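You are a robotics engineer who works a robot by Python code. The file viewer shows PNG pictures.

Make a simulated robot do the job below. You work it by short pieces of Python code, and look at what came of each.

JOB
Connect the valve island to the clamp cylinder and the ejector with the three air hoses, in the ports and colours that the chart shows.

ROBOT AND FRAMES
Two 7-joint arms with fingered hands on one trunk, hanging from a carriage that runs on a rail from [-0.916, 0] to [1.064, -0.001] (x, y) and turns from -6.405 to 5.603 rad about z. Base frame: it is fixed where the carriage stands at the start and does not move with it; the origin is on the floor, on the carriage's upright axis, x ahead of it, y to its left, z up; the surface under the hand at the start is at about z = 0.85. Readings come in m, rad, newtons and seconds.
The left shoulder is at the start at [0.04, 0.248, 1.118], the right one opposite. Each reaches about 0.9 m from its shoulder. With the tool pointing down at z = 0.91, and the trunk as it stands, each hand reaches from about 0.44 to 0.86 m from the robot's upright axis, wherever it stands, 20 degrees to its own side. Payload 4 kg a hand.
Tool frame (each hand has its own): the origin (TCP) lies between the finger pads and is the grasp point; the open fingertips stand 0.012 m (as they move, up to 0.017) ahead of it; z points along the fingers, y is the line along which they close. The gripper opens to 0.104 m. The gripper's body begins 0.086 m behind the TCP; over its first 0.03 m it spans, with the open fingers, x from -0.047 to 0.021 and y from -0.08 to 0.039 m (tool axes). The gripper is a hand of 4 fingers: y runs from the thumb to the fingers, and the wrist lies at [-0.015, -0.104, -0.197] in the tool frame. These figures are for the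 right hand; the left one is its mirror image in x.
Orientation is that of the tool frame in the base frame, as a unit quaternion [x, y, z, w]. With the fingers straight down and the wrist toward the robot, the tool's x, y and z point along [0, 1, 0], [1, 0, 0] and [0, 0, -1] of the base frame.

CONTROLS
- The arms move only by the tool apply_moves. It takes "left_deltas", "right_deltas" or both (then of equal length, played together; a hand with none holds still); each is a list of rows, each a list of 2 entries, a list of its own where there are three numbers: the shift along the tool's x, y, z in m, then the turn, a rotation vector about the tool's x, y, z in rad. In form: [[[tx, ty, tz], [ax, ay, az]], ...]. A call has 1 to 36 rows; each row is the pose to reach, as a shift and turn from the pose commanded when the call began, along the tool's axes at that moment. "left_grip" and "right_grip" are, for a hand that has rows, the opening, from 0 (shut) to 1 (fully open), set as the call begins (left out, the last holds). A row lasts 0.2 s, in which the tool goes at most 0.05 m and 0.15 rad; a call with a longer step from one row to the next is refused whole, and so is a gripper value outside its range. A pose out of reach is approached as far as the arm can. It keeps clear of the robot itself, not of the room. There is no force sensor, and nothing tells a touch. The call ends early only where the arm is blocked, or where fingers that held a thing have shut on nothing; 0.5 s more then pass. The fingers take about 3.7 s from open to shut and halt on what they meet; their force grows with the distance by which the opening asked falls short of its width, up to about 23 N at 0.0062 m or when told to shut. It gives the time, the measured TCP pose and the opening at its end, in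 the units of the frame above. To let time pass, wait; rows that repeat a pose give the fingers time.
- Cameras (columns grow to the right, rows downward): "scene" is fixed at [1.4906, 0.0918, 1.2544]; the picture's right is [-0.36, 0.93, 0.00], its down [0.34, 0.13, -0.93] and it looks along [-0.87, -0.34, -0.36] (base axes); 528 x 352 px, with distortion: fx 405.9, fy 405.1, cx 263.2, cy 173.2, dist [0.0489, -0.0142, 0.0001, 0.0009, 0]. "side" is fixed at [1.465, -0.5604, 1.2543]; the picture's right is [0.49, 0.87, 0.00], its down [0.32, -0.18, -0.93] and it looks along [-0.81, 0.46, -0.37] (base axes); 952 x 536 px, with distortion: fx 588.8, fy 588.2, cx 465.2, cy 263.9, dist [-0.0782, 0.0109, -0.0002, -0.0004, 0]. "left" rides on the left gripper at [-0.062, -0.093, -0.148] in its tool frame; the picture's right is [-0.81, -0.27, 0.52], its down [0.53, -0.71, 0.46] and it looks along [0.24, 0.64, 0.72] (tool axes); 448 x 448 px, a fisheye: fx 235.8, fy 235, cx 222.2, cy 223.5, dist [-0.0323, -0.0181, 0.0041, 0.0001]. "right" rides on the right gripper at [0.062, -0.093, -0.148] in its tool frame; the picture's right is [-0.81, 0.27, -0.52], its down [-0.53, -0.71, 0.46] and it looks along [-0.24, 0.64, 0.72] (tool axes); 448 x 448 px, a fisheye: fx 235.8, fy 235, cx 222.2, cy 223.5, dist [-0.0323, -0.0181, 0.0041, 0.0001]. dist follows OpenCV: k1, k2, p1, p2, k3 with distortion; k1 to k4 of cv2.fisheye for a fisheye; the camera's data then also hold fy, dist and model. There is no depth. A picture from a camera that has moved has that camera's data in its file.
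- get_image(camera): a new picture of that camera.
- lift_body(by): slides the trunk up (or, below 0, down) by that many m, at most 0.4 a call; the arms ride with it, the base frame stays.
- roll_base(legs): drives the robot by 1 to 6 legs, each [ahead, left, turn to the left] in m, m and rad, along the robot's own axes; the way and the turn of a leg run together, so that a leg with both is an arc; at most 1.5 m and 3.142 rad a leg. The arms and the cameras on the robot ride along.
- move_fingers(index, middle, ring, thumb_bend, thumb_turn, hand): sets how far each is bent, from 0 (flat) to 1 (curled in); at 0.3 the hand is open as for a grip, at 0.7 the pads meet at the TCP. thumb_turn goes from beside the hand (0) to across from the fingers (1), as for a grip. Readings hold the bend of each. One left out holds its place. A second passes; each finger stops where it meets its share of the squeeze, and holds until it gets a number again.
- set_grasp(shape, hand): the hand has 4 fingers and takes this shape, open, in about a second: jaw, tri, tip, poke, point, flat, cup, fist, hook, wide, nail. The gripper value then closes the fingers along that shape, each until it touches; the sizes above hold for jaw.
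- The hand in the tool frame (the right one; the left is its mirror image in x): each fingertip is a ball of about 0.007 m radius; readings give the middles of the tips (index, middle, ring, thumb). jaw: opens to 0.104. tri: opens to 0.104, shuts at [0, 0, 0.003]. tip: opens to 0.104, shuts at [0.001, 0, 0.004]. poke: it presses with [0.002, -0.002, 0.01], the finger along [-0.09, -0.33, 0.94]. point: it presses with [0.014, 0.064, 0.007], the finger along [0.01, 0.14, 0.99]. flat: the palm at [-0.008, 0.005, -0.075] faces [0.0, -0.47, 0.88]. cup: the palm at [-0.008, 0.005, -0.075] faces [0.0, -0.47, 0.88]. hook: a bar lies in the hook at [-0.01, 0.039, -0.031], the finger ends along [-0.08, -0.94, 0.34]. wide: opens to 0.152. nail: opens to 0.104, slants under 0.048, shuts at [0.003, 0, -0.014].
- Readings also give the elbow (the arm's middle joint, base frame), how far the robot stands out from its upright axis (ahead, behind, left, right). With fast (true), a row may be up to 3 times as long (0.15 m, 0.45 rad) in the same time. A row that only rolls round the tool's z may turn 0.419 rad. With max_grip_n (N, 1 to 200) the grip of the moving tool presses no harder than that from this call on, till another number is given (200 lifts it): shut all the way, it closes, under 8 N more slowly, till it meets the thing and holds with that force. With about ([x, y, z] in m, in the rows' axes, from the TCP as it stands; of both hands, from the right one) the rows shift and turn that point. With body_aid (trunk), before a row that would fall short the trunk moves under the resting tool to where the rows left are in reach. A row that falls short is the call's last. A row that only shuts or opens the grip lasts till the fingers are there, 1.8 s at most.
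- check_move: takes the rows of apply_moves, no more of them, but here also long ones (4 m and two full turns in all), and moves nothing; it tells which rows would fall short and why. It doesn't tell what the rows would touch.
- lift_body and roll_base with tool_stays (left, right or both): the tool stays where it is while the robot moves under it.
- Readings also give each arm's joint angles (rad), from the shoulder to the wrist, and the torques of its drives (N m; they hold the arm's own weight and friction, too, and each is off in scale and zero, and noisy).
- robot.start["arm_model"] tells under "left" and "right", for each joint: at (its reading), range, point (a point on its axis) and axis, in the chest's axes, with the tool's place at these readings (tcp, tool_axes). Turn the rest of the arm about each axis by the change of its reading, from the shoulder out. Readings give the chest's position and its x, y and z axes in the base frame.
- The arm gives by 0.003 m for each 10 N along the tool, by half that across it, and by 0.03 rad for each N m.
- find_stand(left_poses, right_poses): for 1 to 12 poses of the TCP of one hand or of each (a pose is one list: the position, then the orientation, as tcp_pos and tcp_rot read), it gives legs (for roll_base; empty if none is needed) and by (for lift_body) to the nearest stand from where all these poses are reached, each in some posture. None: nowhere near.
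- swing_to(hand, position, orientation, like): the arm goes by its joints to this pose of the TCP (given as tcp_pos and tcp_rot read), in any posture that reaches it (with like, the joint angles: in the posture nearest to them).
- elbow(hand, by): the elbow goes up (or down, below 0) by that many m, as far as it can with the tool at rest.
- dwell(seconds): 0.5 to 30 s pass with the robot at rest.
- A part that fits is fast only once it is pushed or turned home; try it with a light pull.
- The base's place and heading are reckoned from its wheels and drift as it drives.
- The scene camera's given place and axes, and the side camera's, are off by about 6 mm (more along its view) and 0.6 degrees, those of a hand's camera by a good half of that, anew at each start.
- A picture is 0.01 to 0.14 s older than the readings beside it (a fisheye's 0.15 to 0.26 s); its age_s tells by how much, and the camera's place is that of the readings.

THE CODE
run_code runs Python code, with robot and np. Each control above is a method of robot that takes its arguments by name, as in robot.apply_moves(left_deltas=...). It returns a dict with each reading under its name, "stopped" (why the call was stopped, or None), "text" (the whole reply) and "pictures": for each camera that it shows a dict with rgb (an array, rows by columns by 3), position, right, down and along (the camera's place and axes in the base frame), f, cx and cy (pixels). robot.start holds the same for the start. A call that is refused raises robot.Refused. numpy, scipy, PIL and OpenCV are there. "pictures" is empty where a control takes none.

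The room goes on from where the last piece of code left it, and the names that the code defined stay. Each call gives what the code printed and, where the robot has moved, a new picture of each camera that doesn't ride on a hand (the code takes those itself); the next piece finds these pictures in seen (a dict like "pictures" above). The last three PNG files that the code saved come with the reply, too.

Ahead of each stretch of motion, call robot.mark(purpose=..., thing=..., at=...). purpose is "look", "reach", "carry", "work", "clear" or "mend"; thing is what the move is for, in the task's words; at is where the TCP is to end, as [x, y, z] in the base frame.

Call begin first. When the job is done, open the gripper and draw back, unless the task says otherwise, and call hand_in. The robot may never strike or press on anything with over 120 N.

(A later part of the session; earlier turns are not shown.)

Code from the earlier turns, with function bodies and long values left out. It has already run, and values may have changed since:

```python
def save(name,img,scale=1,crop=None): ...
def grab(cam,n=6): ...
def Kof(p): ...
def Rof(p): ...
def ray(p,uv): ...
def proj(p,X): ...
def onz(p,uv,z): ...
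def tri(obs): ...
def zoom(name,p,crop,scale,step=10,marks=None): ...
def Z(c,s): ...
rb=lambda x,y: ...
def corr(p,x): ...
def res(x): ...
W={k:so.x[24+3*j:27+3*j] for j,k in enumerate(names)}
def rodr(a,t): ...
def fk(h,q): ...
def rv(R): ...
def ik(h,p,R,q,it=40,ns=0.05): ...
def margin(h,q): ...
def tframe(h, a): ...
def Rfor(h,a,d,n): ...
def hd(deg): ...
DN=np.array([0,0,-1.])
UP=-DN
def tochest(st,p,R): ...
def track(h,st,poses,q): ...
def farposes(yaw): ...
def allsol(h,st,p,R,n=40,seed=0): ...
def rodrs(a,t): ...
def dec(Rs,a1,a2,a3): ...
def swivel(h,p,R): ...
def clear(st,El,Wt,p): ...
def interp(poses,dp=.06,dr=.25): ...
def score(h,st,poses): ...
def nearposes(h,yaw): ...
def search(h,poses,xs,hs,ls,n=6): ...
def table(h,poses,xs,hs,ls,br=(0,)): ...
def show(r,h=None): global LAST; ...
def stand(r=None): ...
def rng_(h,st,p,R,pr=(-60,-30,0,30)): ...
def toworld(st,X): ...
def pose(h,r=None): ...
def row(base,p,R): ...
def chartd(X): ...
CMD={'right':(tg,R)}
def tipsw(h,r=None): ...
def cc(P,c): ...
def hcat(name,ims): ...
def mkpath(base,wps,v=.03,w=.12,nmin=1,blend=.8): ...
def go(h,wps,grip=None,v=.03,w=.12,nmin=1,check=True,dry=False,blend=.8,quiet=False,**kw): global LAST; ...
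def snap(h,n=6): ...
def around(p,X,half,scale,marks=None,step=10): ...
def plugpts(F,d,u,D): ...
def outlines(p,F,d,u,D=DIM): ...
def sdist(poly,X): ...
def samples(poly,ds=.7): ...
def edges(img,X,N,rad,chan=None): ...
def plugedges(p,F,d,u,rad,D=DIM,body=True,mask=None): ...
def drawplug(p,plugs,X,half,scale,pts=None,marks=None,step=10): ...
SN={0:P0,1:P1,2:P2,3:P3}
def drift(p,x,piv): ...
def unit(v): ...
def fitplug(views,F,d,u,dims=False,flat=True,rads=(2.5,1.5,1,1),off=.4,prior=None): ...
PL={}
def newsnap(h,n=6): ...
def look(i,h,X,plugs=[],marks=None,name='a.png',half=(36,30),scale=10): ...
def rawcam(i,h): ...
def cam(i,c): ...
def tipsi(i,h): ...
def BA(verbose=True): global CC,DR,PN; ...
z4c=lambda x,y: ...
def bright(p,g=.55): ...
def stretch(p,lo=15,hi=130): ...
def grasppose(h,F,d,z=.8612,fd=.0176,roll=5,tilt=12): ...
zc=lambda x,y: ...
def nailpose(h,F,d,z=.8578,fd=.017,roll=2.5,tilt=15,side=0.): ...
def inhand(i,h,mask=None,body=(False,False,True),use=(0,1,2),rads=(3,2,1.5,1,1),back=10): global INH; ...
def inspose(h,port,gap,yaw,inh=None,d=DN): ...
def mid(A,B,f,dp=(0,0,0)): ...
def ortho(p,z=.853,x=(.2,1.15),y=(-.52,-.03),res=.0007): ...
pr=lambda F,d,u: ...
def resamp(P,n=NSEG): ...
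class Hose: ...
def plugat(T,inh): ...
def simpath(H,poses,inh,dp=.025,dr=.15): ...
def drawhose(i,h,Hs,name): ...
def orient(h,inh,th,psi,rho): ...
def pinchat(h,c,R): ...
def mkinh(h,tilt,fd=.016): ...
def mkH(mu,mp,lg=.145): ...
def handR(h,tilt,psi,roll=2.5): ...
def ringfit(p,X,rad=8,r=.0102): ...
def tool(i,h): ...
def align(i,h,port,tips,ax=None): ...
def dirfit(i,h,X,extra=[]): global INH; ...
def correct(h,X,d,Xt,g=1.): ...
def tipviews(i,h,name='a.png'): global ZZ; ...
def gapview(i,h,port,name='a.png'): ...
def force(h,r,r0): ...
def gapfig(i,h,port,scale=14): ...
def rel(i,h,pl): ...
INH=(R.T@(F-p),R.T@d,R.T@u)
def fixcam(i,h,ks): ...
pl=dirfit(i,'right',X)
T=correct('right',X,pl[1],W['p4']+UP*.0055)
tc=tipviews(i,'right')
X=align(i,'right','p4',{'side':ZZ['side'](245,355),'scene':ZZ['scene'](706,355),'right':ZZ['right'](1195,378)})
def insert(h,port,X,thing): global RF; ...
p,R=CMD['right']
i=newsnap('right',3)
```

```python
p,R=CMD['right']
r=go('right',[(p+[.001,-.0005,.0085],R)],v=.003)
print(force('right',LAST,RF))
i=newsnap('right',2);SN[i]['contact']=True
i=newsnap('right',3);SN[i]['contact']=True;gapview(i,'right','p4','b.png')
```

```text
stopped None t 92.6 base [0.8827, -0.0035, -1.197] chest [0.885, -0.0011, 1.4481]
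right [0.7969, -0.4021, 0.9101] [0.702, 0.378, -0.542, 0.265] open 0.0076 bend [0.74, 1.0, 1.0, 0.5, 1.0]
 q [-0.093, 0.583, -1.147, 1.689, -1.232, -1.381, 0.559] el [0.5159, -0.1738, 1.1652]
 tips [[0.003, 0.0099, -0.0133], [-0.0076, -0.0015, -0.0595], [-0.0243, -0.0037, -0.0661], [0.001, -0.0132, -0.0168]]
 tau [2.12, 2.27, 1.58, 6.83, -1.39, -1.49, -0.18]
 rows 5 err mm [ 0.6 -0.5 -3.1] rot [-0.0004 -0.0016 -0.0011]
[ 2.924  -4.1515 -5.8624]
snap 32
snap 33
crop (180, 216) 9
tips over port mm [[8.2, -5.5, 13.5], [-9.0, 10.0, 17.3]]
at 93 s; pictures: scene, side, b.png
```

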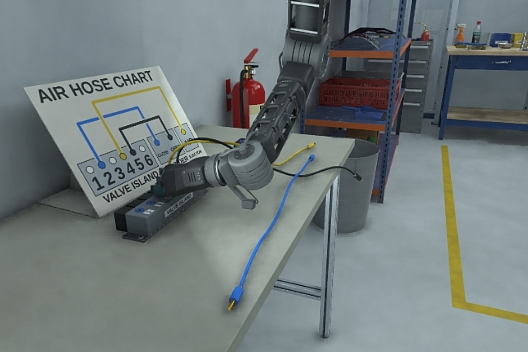

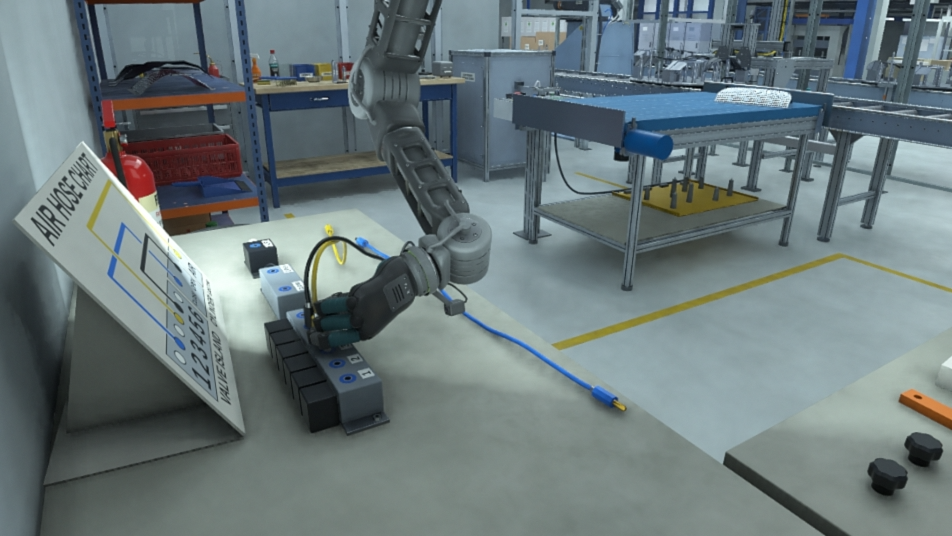

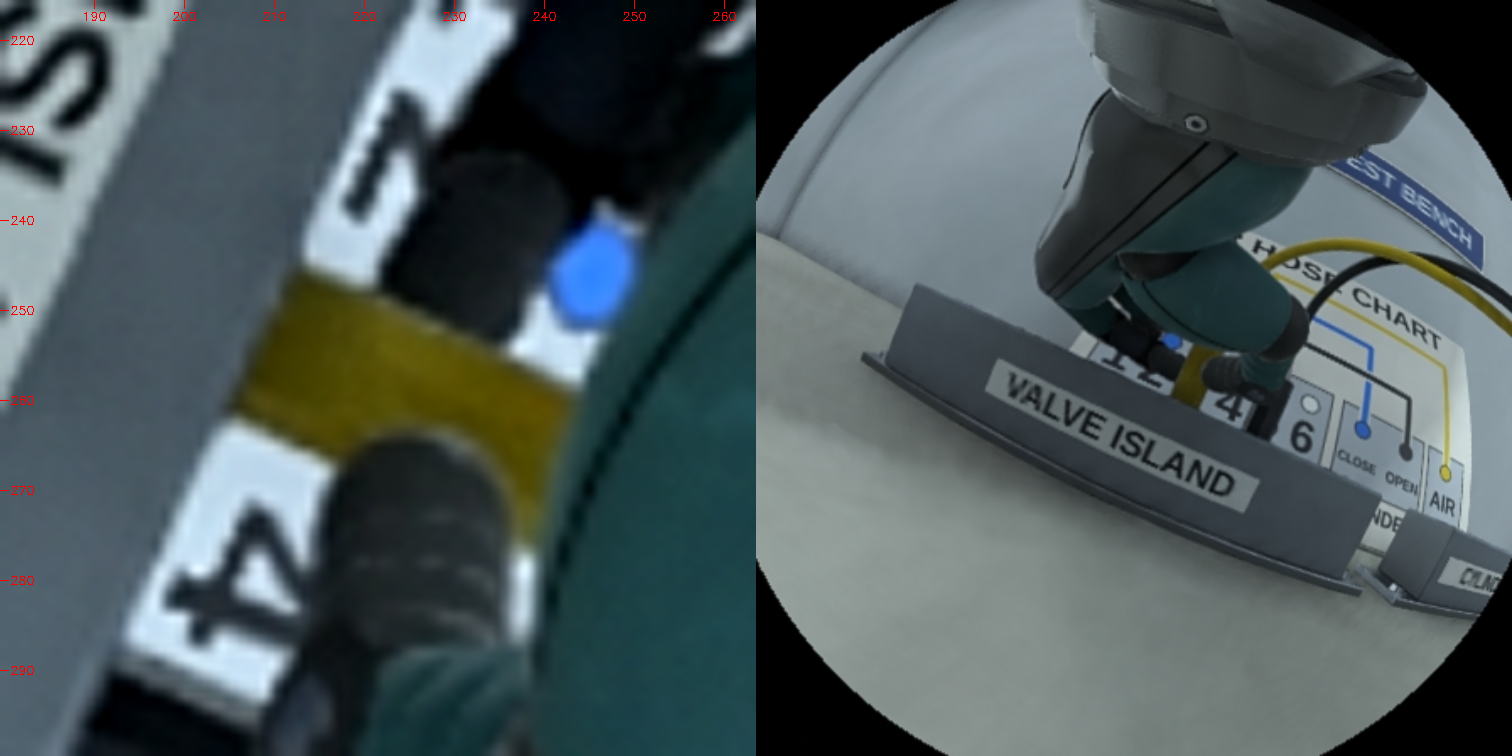

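```python
F,d,u,o,D,E=fitplug([(cam(33,'side'),),(cam(33,'scene'),)],*PL['bF'],rads=(4,3,2,1,1),prior=lambda F,d,u:[(F[2]-.8575)/.0003]);PL['bF']=(F,d,u);print(F,d,u,o)
pg,Rg=nailpose('right',F,d,z=.8582,fd=.02,tilt=20,side=.001)
p,R=CMD['right'];n=hd(-125)
robot.mark(purpose='clear',thing='yellow air hose in port 4',at=(p-n*.035+UP*.02).tolist())
r=go('right',[(p,R)],grip=.25,check=False,quiet=True);print(LAST['right_opening'])
assert LAST['right_opening']>.021
A=(p-n*.04+UP*.02,R);T=(pg+UP*.025,Rg)
robot.mark(purpose='reach',thing='blue air hose, island end',at=pg.tolist())
r=go('right',[(p-n*.02+UP*.003,R),A,mid(A,T,.4,(0.01,0,.045)),mid(A,T,.9,(0.01,0.01,.03)),T],v=.025,w=.12)
i=newsnap('right');F,d,u,o,D,E=fitplug([(cam(33,'side'),),(cam(33,'scene'),),(cam(i,'right'),True,lambda X:X[:,0]<208)],*PL['bF']);PL['bF']=(F,d,u);print(F,d,u,o)
rel(i,'right',PL['bF']);look(i,'right',F-d*.012,[PL['bF']],tipsi(i,'right'))
hcat('b.png',[drawplug(cam(i,c),[(W[k],DN,hd(-115)) for k in ('p4','p5')],W['p4']+UP*.015,(26,30),12) for c in ('side','scene')])
```

```text
[ 1.0542 -0.1269  0.8576] [ 0.9955  0.0942 -0.0031] [ 0.005  -0.0194  0.9998] [[ 0.007  -0.3067]
 [-0.1847  0.1785]]
 rows 1 err mm [ 0.8 -1.1 -1.5] rot [ 0.0008  0.0022 -0.0005]
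0.0275
stopped None t 98.2 base [0.8827, -0.0035, -1.197] chest [0.8848, -0.0001, 1.4487]
right [1.0361, -0.131, 0.8694] [0.983, 0.049, 0.175, 0.013] open 0.0275 bend [0.71, 0.93, 0.95, 0.5, 1.0]
 q [-0.393, 0.154, -1.14, 1.667, -1.052, -1.075, 1.85] el [0.6079, -0.0329, 1.1444]
 tips [[0.0019, 0.0211, -0.014], [-0.0092, -0.0037, -0.0471], [-0.0252, -0.0068, -0.0544], [0.0022, -0.0209, -0.0152]]
 tau [-2.25, -4.71, -2.6, 7.59, -0.6, 0.29, -0.02]
 rows 19 err mm [-0.7 -0.3 -0.1] rot [ 0.001  -0.0012 -0.0022]
snap 34
[ 1.0533 -0.1269  0.8573] [ 0.9955  0.0945 -0.0026] [ 0.0029 -0.0028  1.    ] [[ 0.499  -0.1203]
 [-0.3466  0.2736]
 [ 0.4083  0.0313]]
tips rel (along,lat,up) [[-20.3, -22.9, 26.9], [-20.3, 19.1, 26.3]]
crop (569, 367) 10; crop (199, 265) 10; crop (173, 244) 10; 
crop (291, 296) 12; crop (143, 152) 12;
at 98 s; pictures: scene, side, a.png, b.png
```

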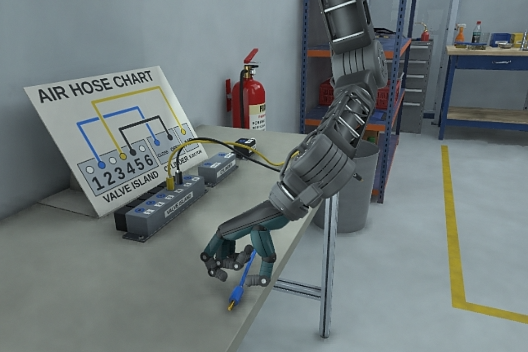

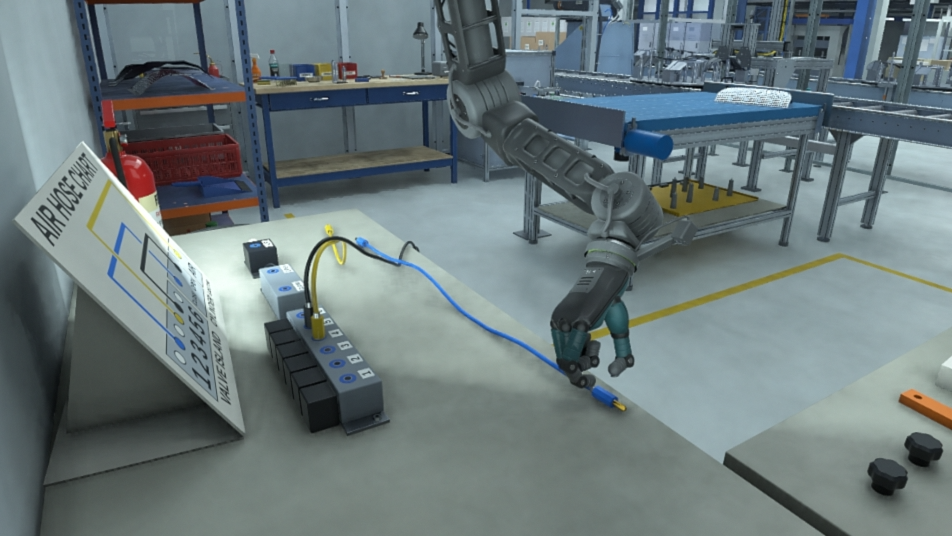

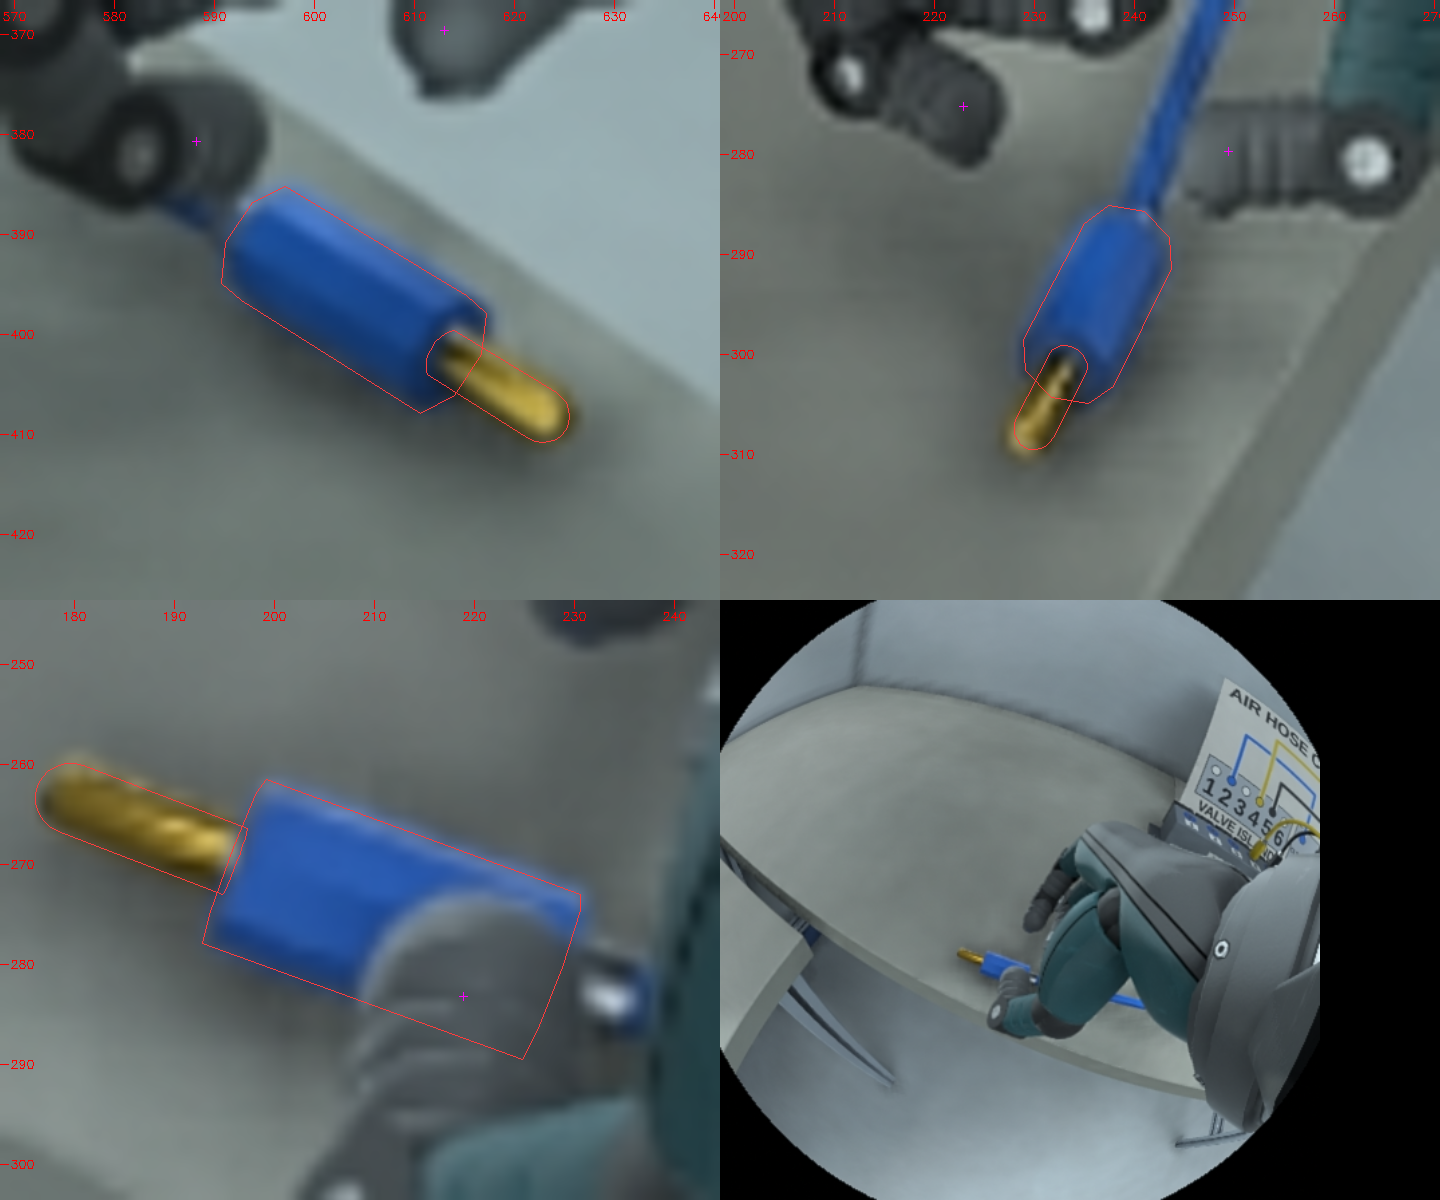

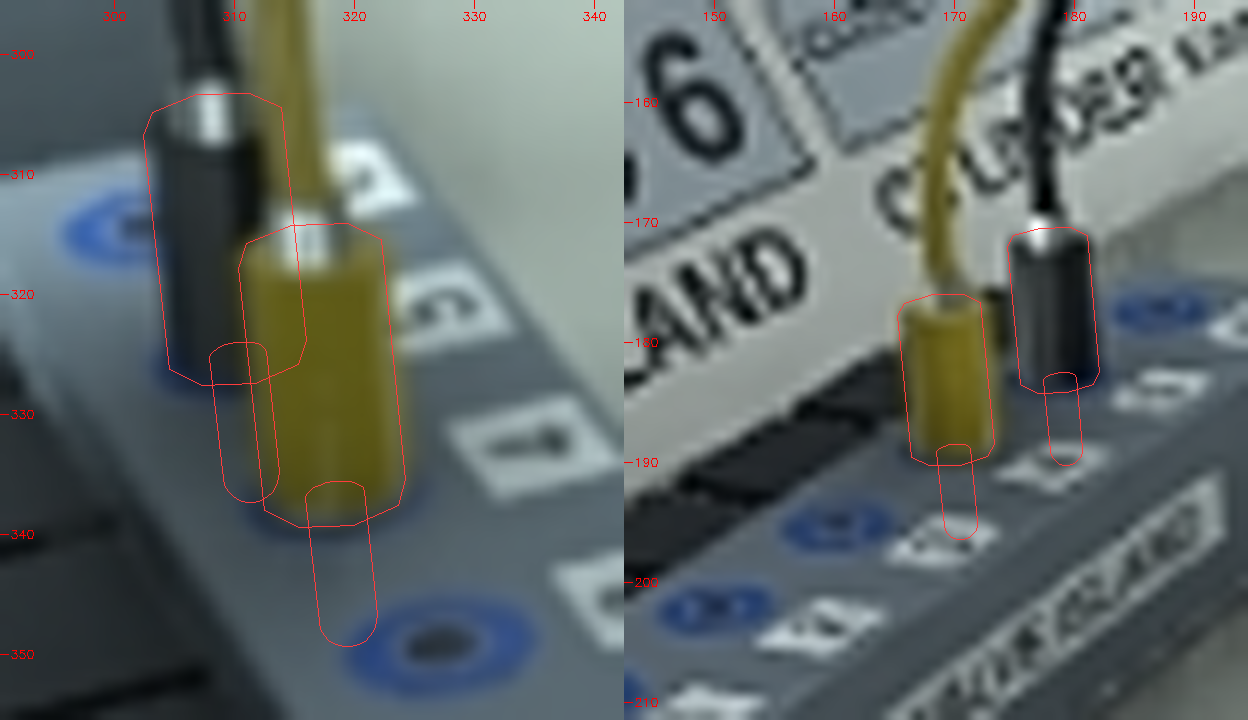

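```python
def pick(h,pl,z=.858,fd=.0195,tilt=20,side=.001):
    global INH
    F,d,u=pl;pg,Rg=nailpose(h,F,d,z=z,fd=fd,tilt=tilt,side=side);r0=LAST
    go(h,[(pg,Rg)],v=.009,quiet=True);f_=force(h,LAST,r0);print('force',f_)
    print(((tipsw(h)[[0,3]]-F)@np.array([d,np.cross(UP,d),UP]).T*1e3).round(1))
    if f_[2]>1.2: go(h,[(pg,Rg)],grip=0.,check=False,max_grip_n=6)
    i=newsnap(h);SN[i]['contact']=True;rel(i,h,pl);look(i,h,F-d*.008,[pl],tipsi(i,h))
    p,R=tool(i,h);INH=(R.T@(F-p),R.T@d,R.T@u);print(INH);return i
i=pick('right',PL['bF'])
B0=[(1.021,-.13),(.95,-.14),(.88,-.148),(.8,-.155),(.72,-.163),(.65,-.172),(.58,-.183),(.5,-.18),(.41,-.18)]
A=CMD['right'];T=inspose('right',W['p2'],.025,-118);T2=inspose('right',W['p2'],-.018,-118)
for nm,ws in {'geo':None,'a':[([.995,-.24,.935],15,165,12),([.925,-.34,.96],52,170,45)],'b':[([1.0,-.27,.935],15,175,12),([.935,-.36,.96],52,185,38)]}.items():
    wps=[(A[0]+UP*.025,A[1])]+([pinchat('right',c,orient('right',INH,th,ps,ro)) for c,th,ps,ro in ws] if ws else [mid(A,T,.5,(0,0,.04))])+[T]
    for mu,mp in [(.4,.3),(.5,.5)]:
        H=Hose([(*k,.853) for k in B0],.145,mu,mp);m=simpath(H,[A]+wps+[T2],INH)
        print(nm,mu,(m[:,0]*1e3).round().astype(int).tolist());print('   ',H.X[[2,4,7,10,14,21,28]].round(2).tolist())
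```

```text
rows 5 err mm [-0.2 -0.4  1.3] rot [ 0.0008 -0.0032 -0.0005]
force [-0.6725  1.2424  3.1732]
[[-20.5 -22.9   3. ]
 [-21.1  19.3   3.5]]
stopped None t 100.9 base [0.8827, -0.0035, -1.197] chest [0.8848, -0.0001, 1.4487]
right [1.0357, -0.1313, 0.8453] [0.983, 0.05, 0.176, 0.013] open 0.0086 bend [0.74, 0.96, 0.98, 0.5, 1.0]
 q [-0.372, 0.136, -1.133, 1.574, -1.073, -1.031, 1.911] el [0.6156, -0.0339, 1.1436]
 tips [[0.0035, 0.0109, -0.0138], [-0.0076, -0.0048, -0.0517], [-0.0248, -0.0071, -0.0598], [0.0022, -0.0146, -0.0151]]
 tau [-2.33, -5.0, -2.31, 7.03, -0.53, 0.09, -0.03]
 rows 1 err mm [-0.7 -0.7  1. ] rot [ 0.0008 -0.0032 -0.0005]
snap 35
tips rel (along,lat,up) [[-19.0, -12.9, 2.0], [-20.7, 12.6, 1.6]]
crop (571, 368) 10; crop (199, 267) 10; crop (173, 227) 10; 
(array([ 0.0208, -0.0021, -0.0059]), array([ 0.9376, -0.0012,  0.3476]), array([ 0.3473,  0.0473, -0.9366]))
geo 0.4 [5, 10, 13, 19, 23, 26, 29, 31, 34, 36, 37, 37, 35, 31, 25, 16, 2, 2, 0]
    [[0.86, -0.39, 0.97], [0.83, -0.37, 0.99], [0.78, -0.34, 0.99], [0.72, -0.31, 0.96], [0.66, -0.28, 0.91], [0.53, -0.23, 0.86], [0.39, -0.17, 0.85]]
geo 0.5 [5, 10, 13, 18, 21, 24, 27, 30, 32, 34, 34, 34, 32, 28, 22, 12, -2, -5, -8]
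    [[0.87, -0.38, 0.97], [0.84, -0.36, 0.99], [0.78, -0.32, 0.99], [0.74, -0.29, 0.96], [0.67, -0.26, 0.91], [0.54, -0.21, 0.86], [0.39, -0.17, 0.85]]
a 0.4 [5, 10, 13, 17, 19, 22, 24, 26, 29, 27, 27, 27, 27, 25, 22, 20, 19, 17, 14, 9, 1, 0, -2]
    [[0.86, -0.38, 0.97], [0.83, -0.37, 0.99], [0.78, -0.33, 0.99], [0.73, -0.31, 0.96], [0.66, -0.28, 0.91], [0.53, -0.22, 0.86], [0.38, -0.17, 0.85]]
a 0.5 [5, 10, 13, 17, 19, 20, 22, 24, 27, 25, 23, 23, 23, 22, 19, 18, 16, 12, 9, 3, -4, -6, -9]
    [[0.87, -0.38, 0.97], [0.84, -0.36, 0.99], [0.79, -0.32, 0.99], [0.74, -0.29, 0.96], [0.67, -0.25, 0.91], [0.54, -0.21, 0.86], [0.39, -0.17, 0.85]]
b 0.4 [5, 10, 13, 16, 19, 21, 23, 25, 27, 29, 29, 29, 30, 29, 29, 27, 26, 24, 19, 11, 0, -3, -7]
    [[0.87, -0.38, 0.97], [0.84, -0.36, 0.99], [0.78, -0.33, 0.99], [0.73, -0.3, 0.96], [0.67, -0.26, 0.91], [0.54, -0.22, 0.86], [0.39, -0.17, 0.85]]
b 0.5 [5, 10, 13, 16, 18, 20, 22, 25, 27, 29, 29, 29, 29, 29, 27, 24, 22, 19, 13, 4, -8, -10, -13]
    [[0.87, -0.38, 0.97], [0.84, -0.36, 0.99], [0.79, -0.31, 0.99], [0.75, -0.28, 0.96], [0.68, -0.24, 0.91], [0.55, -0.2, 0.86], [0.4, -0.17, 0.85]]
at 101 s; pictures: scene, side, a.png
```

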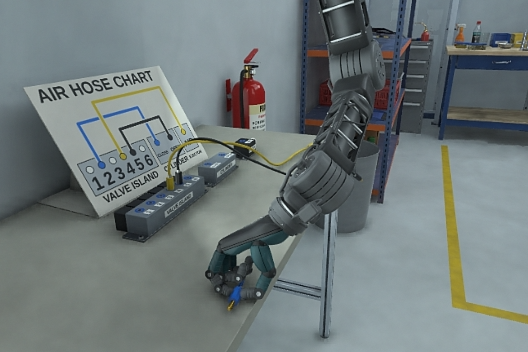

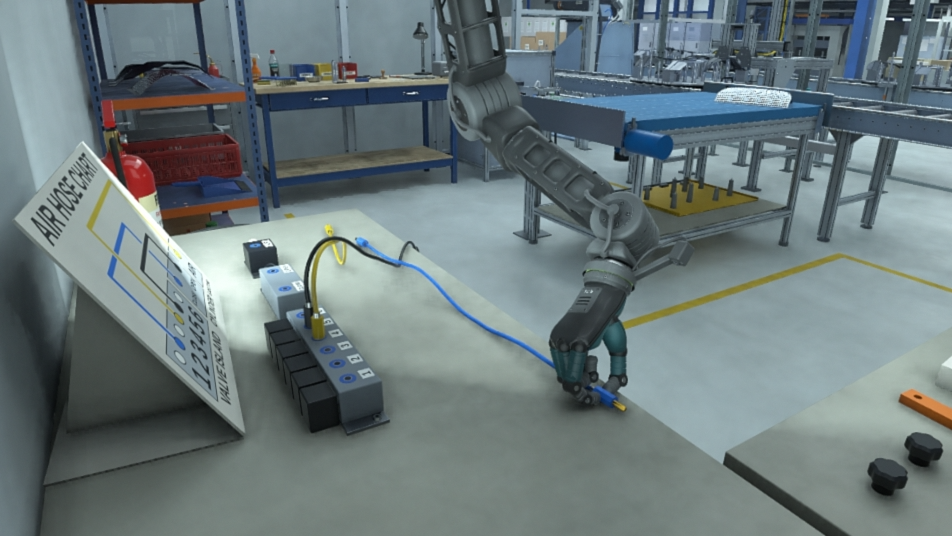

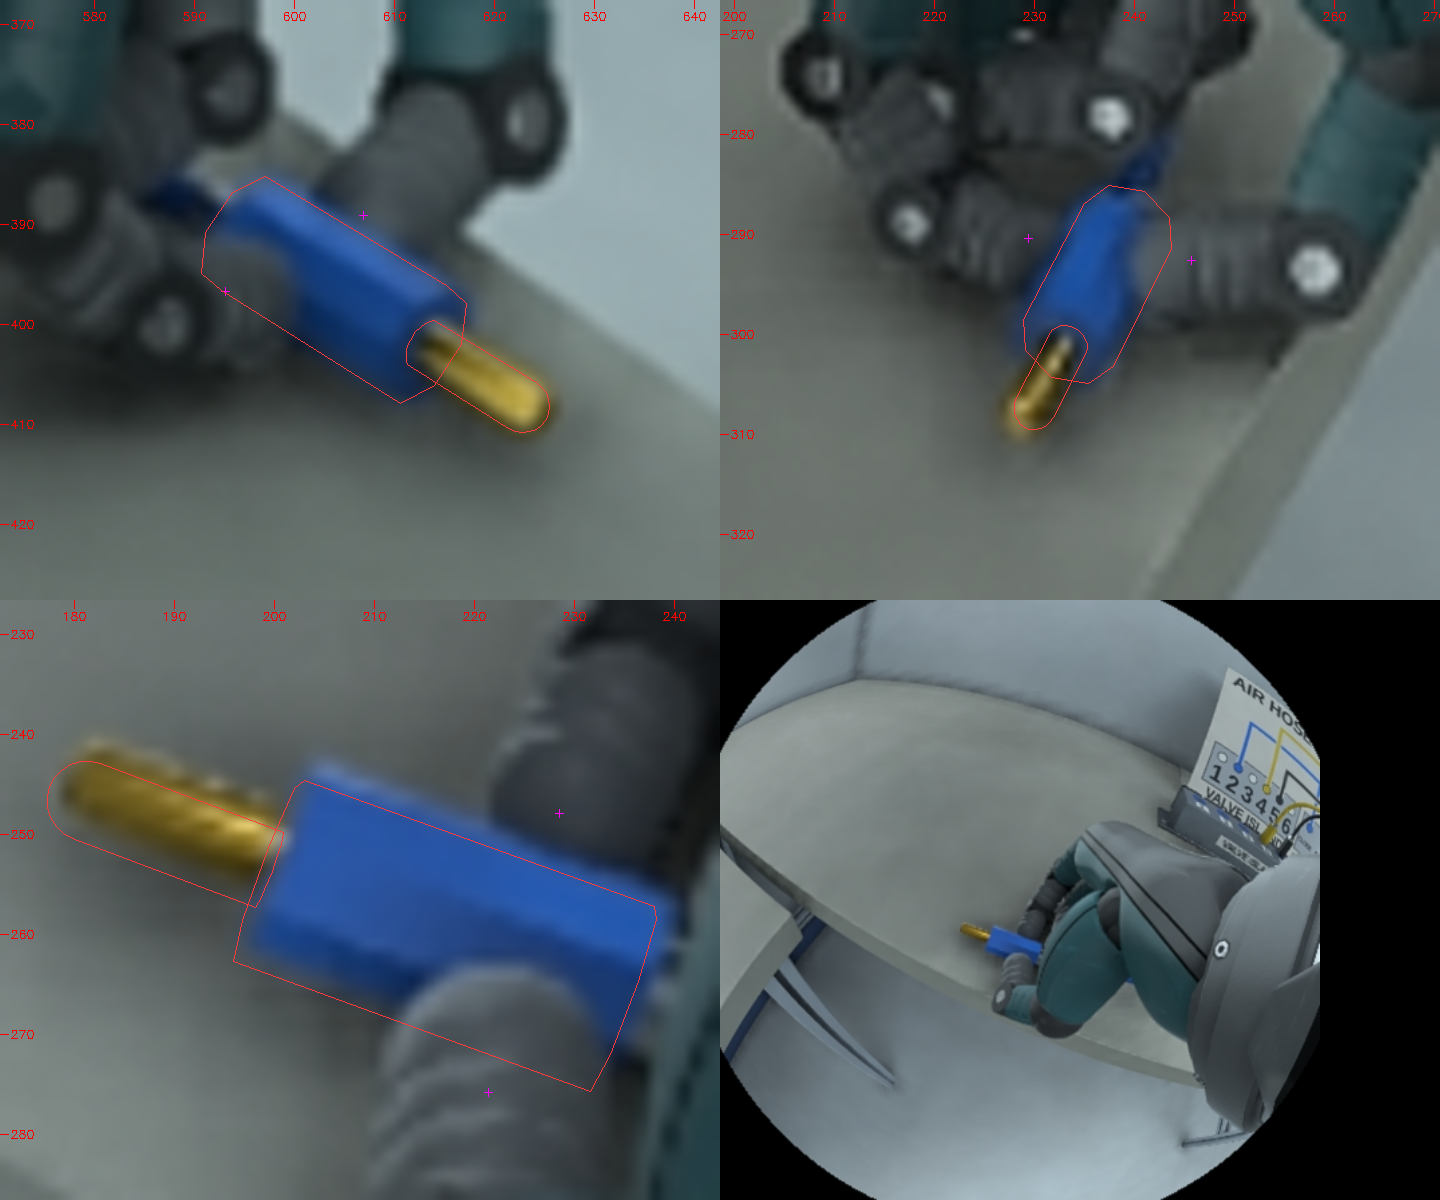

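```python
INH=(np.array([.0205,-.0012,-.0072]),unit([.945,.015,.325]),INH[2])
T=inspose('right',W['p2'],.022,-118);T2=inspose('right',W['p2'],-.018,-118)
robot.mark(purpose='carry',thing='blue air hose to valve island port 2',at=T2[0].tolist())
ws=[([.995,-.25,.935],15,170,12),([.925,-.345,.96],52,178,42)]
wps=[(A[0]+UP*.025,A[1])]+[pinchat('right',c,orient('right',INH,th,ps,ro)) for c,th,ps,ro in ws]+[T]
r=go('right',[(A[0]+UP*.01,A[1])],v=.004,grip=0.,max_grip_n=18,check=False,quiet=True)
if LAST['right_opening']>.004:
    r=go('right',wps,v=.025,w=.1)
i=newsnap('right',3);i=newsnap('right',6);fixcam(i,'right',['p1','p2','p3']);tc=tipviews(i,'right');save('b.png',np.ascontiguousarray(np.rot90(SN[i]['right']['rgb'])),2)
```

```text
rows 5 err mm [ 1.7 -0.1 -1.7] rot [ 0.0008 -0.0032 -0.0005]
stopped None t 107.7 base [0.8827, -0.0035, -1.197] chest [0.8842, -0.0006, 1.4476]
right [0.8732, -0.4046, 0.9522] [0.696, 0.426, -0.498, 0.294] open 0.0079 bend [0.74, 1.0, 1.0, 0.5, 1.0]
 q [-0.061, 0.532, -1.133, 1.813, -1.189, -1.276, 0.394] el [0.5342, -0.1754, 1.1523]
 tips [[0.0026, 0.0098, -0.0125], [-0.0082, -0.0026, -0.059], [-0.0242, -0.0034, -0.066], [0.0033, -0.0138, -0.015]]
 tau [4.09, 1.04, 2.06, 7.44, -0.84, -0.12, 0.0]
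 rows 25 err mm [ 0.9 -0.1 -1.6] rot [ 0.0058 -0.003   0.0005]
snap 36
snap 37
p1 [ 1.  -1.3] 0.21; p2 [ 0.8 -0.8] 0.19; p3 [ 0.9 -0.4] 0.25; cam fix [-0.0009  0.0006  0.0006 -0.0004 -0.0003  0.0002] [-0.   1.   0.2 -0.3 -0.4 -0.5]
side pred [238. 363.]
scene pred [687. 369.]
right pred [1208.  377.]
at 109 s; pictures: scene, side, a.png, b.png
```

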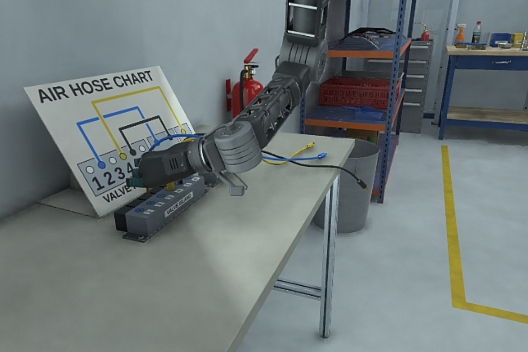

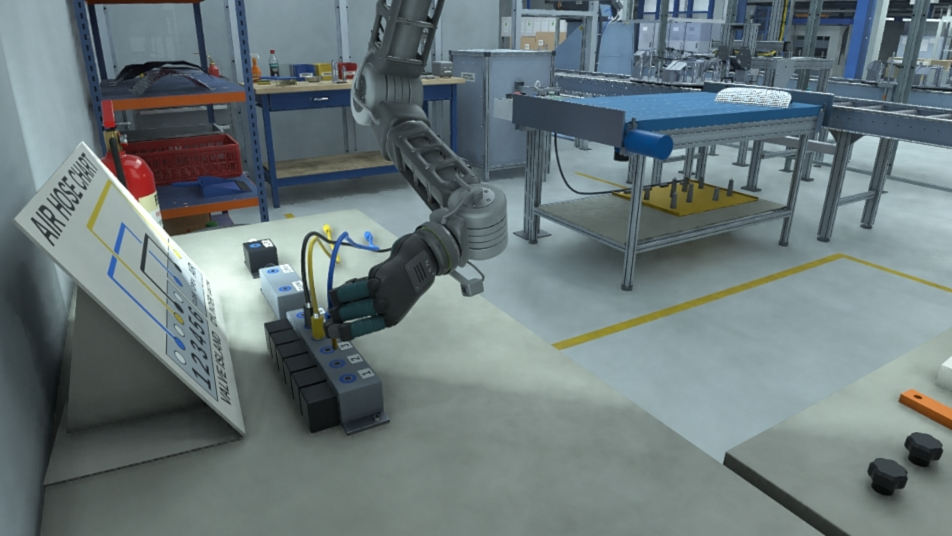

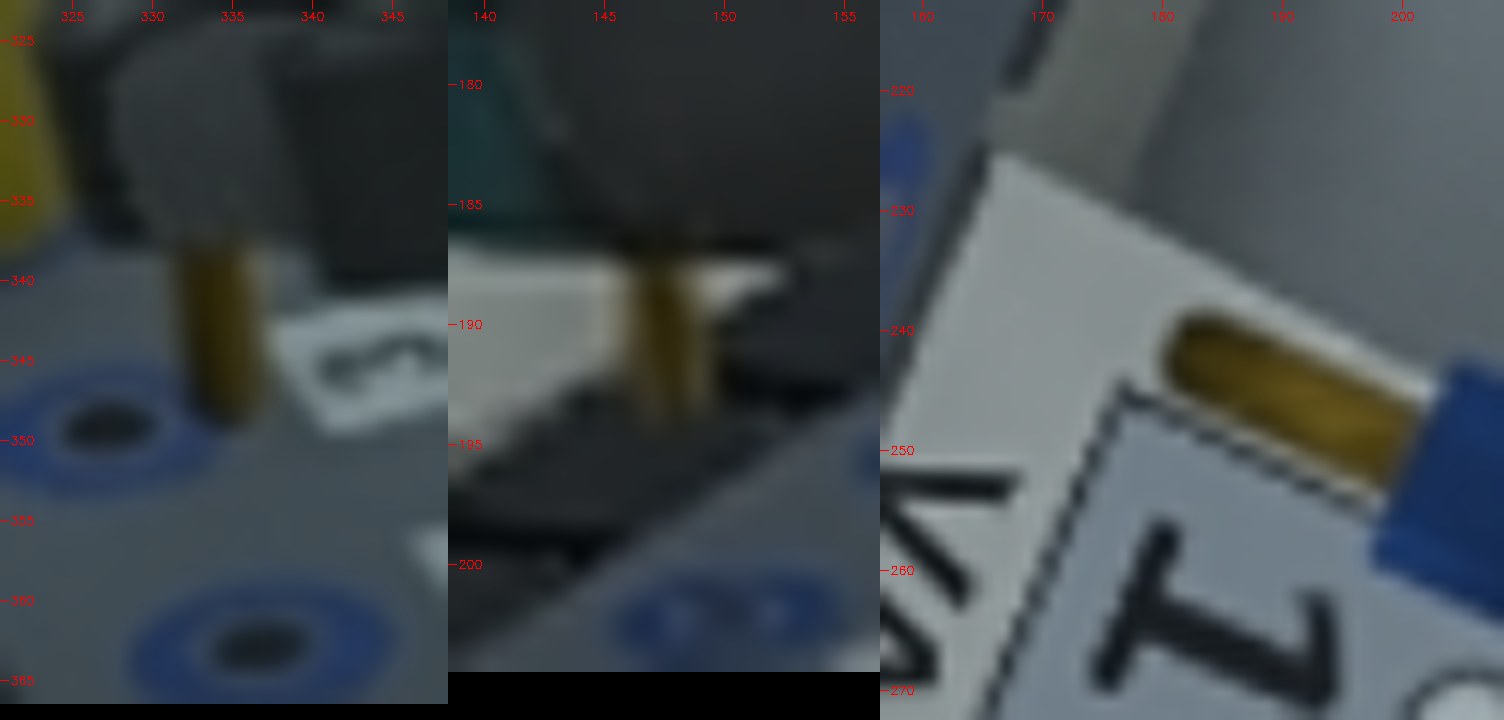

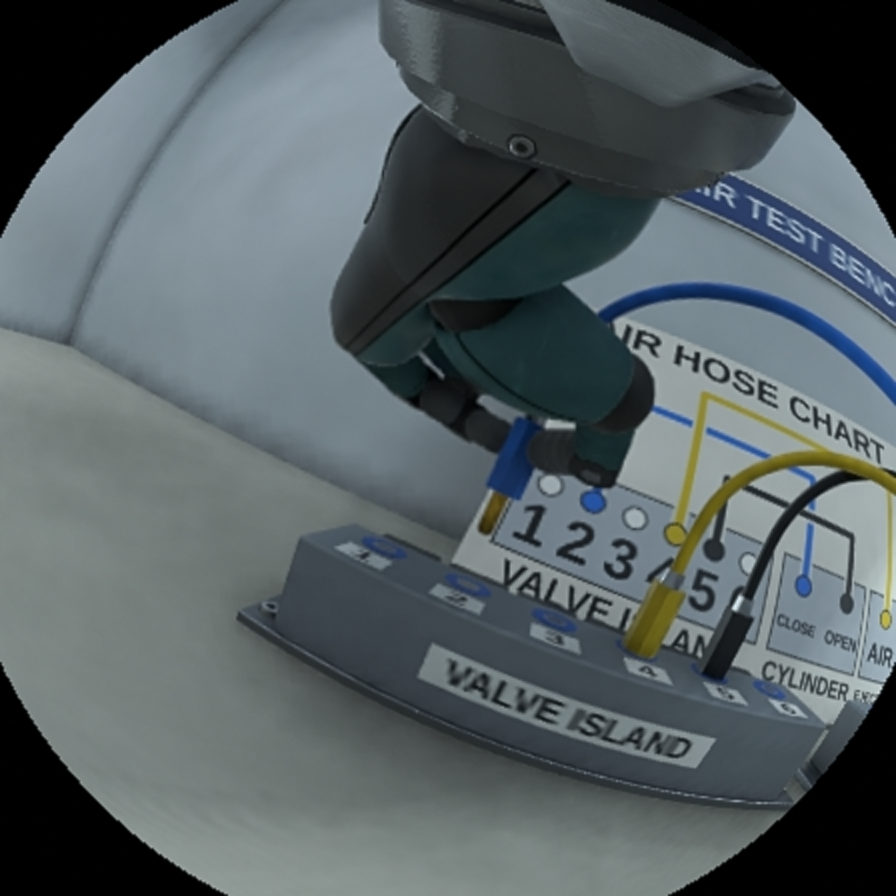

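```python
X=align(i,'right','p2',{'side':ZZ['side'](226,386),'scene':ZZ['scene'](672,386),'right':ZZ['right'](1208,354)})
pl=dirfit(i,'right',X,[('side',ZZ['side'](214,260))])
T=correct('right',X,pl[1],W['p2']+UP*.0055)
r=go('right',[T],v=.008)
i=newsnap('right',5);fixcam(i,'right',['p1','p2','p3']);tc=tipviews(i,'right');print((tc-W['p2'])*1e3)
```

```text
tip-port mm [ 2.4 -1.2 23.2] [('side', [0.13, -0.05]), ('scene', [-0.29, -0.18]), ('right', [-0.11, 0.01])]
d [ 0.0737 -0.0224 -0.997 ] inh (array([ 0.0211, -0.0005, -0.0064]), array([0.9442, 0.0907, 0.3166])) [[0.0963 0.145 ]]
stopped None t 111.7 base [0.8827, -0.0035, -1.197] chest [0.8842, -0.0006, 1.4476]
right [0.8728, -0.4044, 0.9356] [0.68, 0.44, -0.52, 0.272] open 0.0079 bend [0.74, 1.0, 1.0, 0.5, 1.0]
 q [-0.052, 0.496, -1.134, 1.751, -1.171, -1.276, 0.347] el [0.5455, -0.1728, 1.1504]
 tips [[0.0026, 0.0098, -0.0125], [-0.0082, -0.0026, -0.059], [-0.0242, -0.0034, -0.066], [0.0029, -0.0135, -0.0148]]
 tau [4.01, 0.07, 1.68, 6.96, -0.9, -0.15, 0.06]
 rows 4 err mm [ 0.5 -0.4 -0.7] rot [-0.0002 -0.0032 -0.0015]
snap 38
p1 [ 1.4 -0.1] 0.16; p2 [1.3 0.4] 0.14; p3 [1.6 0.5] 0.21; cam fix [-0.0011 -0.0002  0.0003 -0.     -0.0004  0.0003] [-0.1  0.7  0.5 -0.4 -0.7 -0.4]
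side pred [247. 368.]
scene pred [690. 363.]
right pred [1200.  368.]
[-0.1519 -0.421   6.0918]
at 112 s; pictures: scene, side, a.png
```

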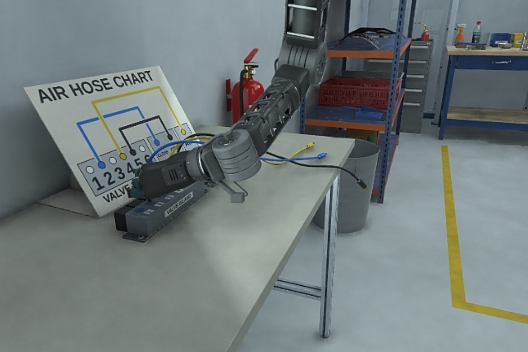

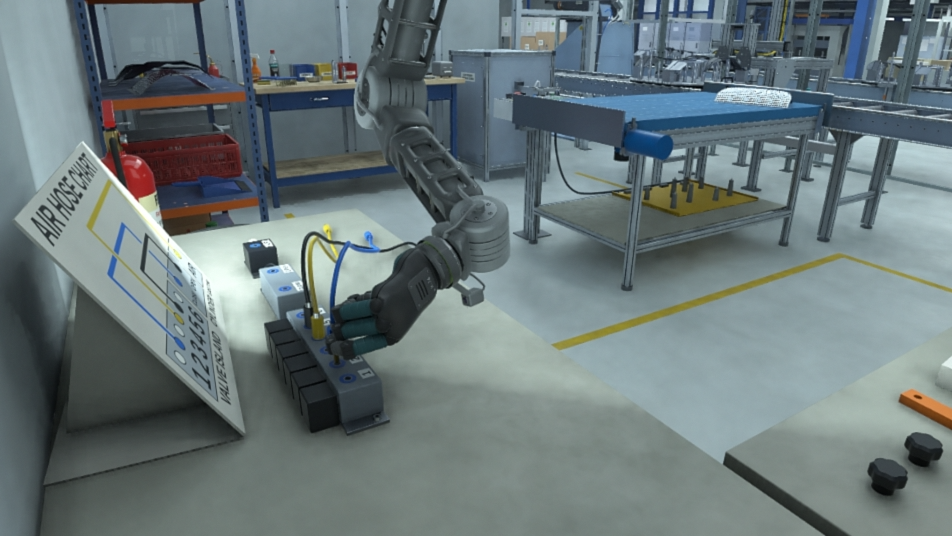

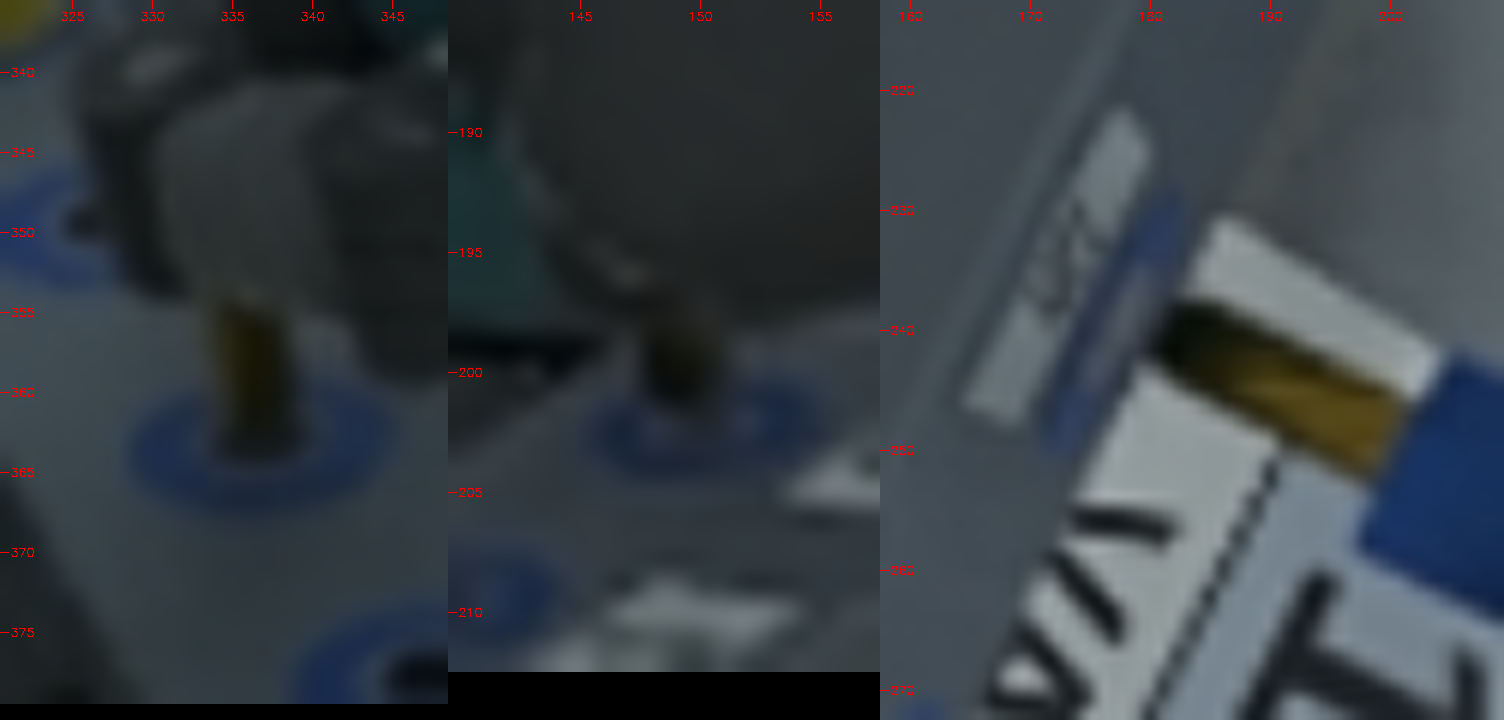

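```python
X=align(i,'right','p2',{'side':ZZ['side'](256,380),'scene':ZZ['scene'](686,372),'right':ZZ['right'](1194,342)})
def insert(h,port,X,thing,bias=.0014,depth=.024):
    global RF
    RF=LAST;p,R=CMD[h];base=p+W[port]-X;th=-R[:,1].copy();th[2]=0
    robot.mark(purpose='work',thing=thing,at=(base-UP*.0155).tolist())
    go(h,[(base+UP*.0035,R),(base-UP*.0055,R)],v=.004,quiet=True);f=force(h,LAST,RF);print('force',f)
    if f[2]>6: return False
    go(h,[(base-UP*depth+th*bias,R)],v=.003,grip=0.,max_grip_n=22,quiet=True);print('force',force(h,LAST,RF));return True
ok=insert('right','p2',X,'blue air hose into valve island port 2')
i=newsnap('right',2);SN[i]['contact']=True
i=newsnap('right',3);SN[i]['contact']=True;gapview(i,'right','p2','b.png')
hcat('a.png',[gapfig(i-1,'right','p2'),gapfig(i,'right','p2')])
```

```text
tip-port mm [ 1.  -0.1  5.3] [('side', [0.11, 0.24]), ('scene', [0.02, 0.25]), ('right', [0.15, 0.22])]
 rows 5 err mm [ 2.2 -0.2 -1.1] rot [-0.0022 -0.0075 -0.0035]
force [ 1.6012 -1.2107  1.0391]
 rows 8 err mm [ 2.9 -1.6  3.5] rot [-0.0037 -0.0136 -0.0026]
force [ 0.8051  0.5807 16.0306]
snap 39
snap 40
crop (177, 218) 9
tips over port mm [[10.9, -6.3, 15.0], [-7.9, 6.5, 19.1]]
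cam over port [-11.9 174.3  12.3]
cam over port [-11.9 174.3  12.3]
at 116 s; pictures: scene, side, b.png, a.png
```

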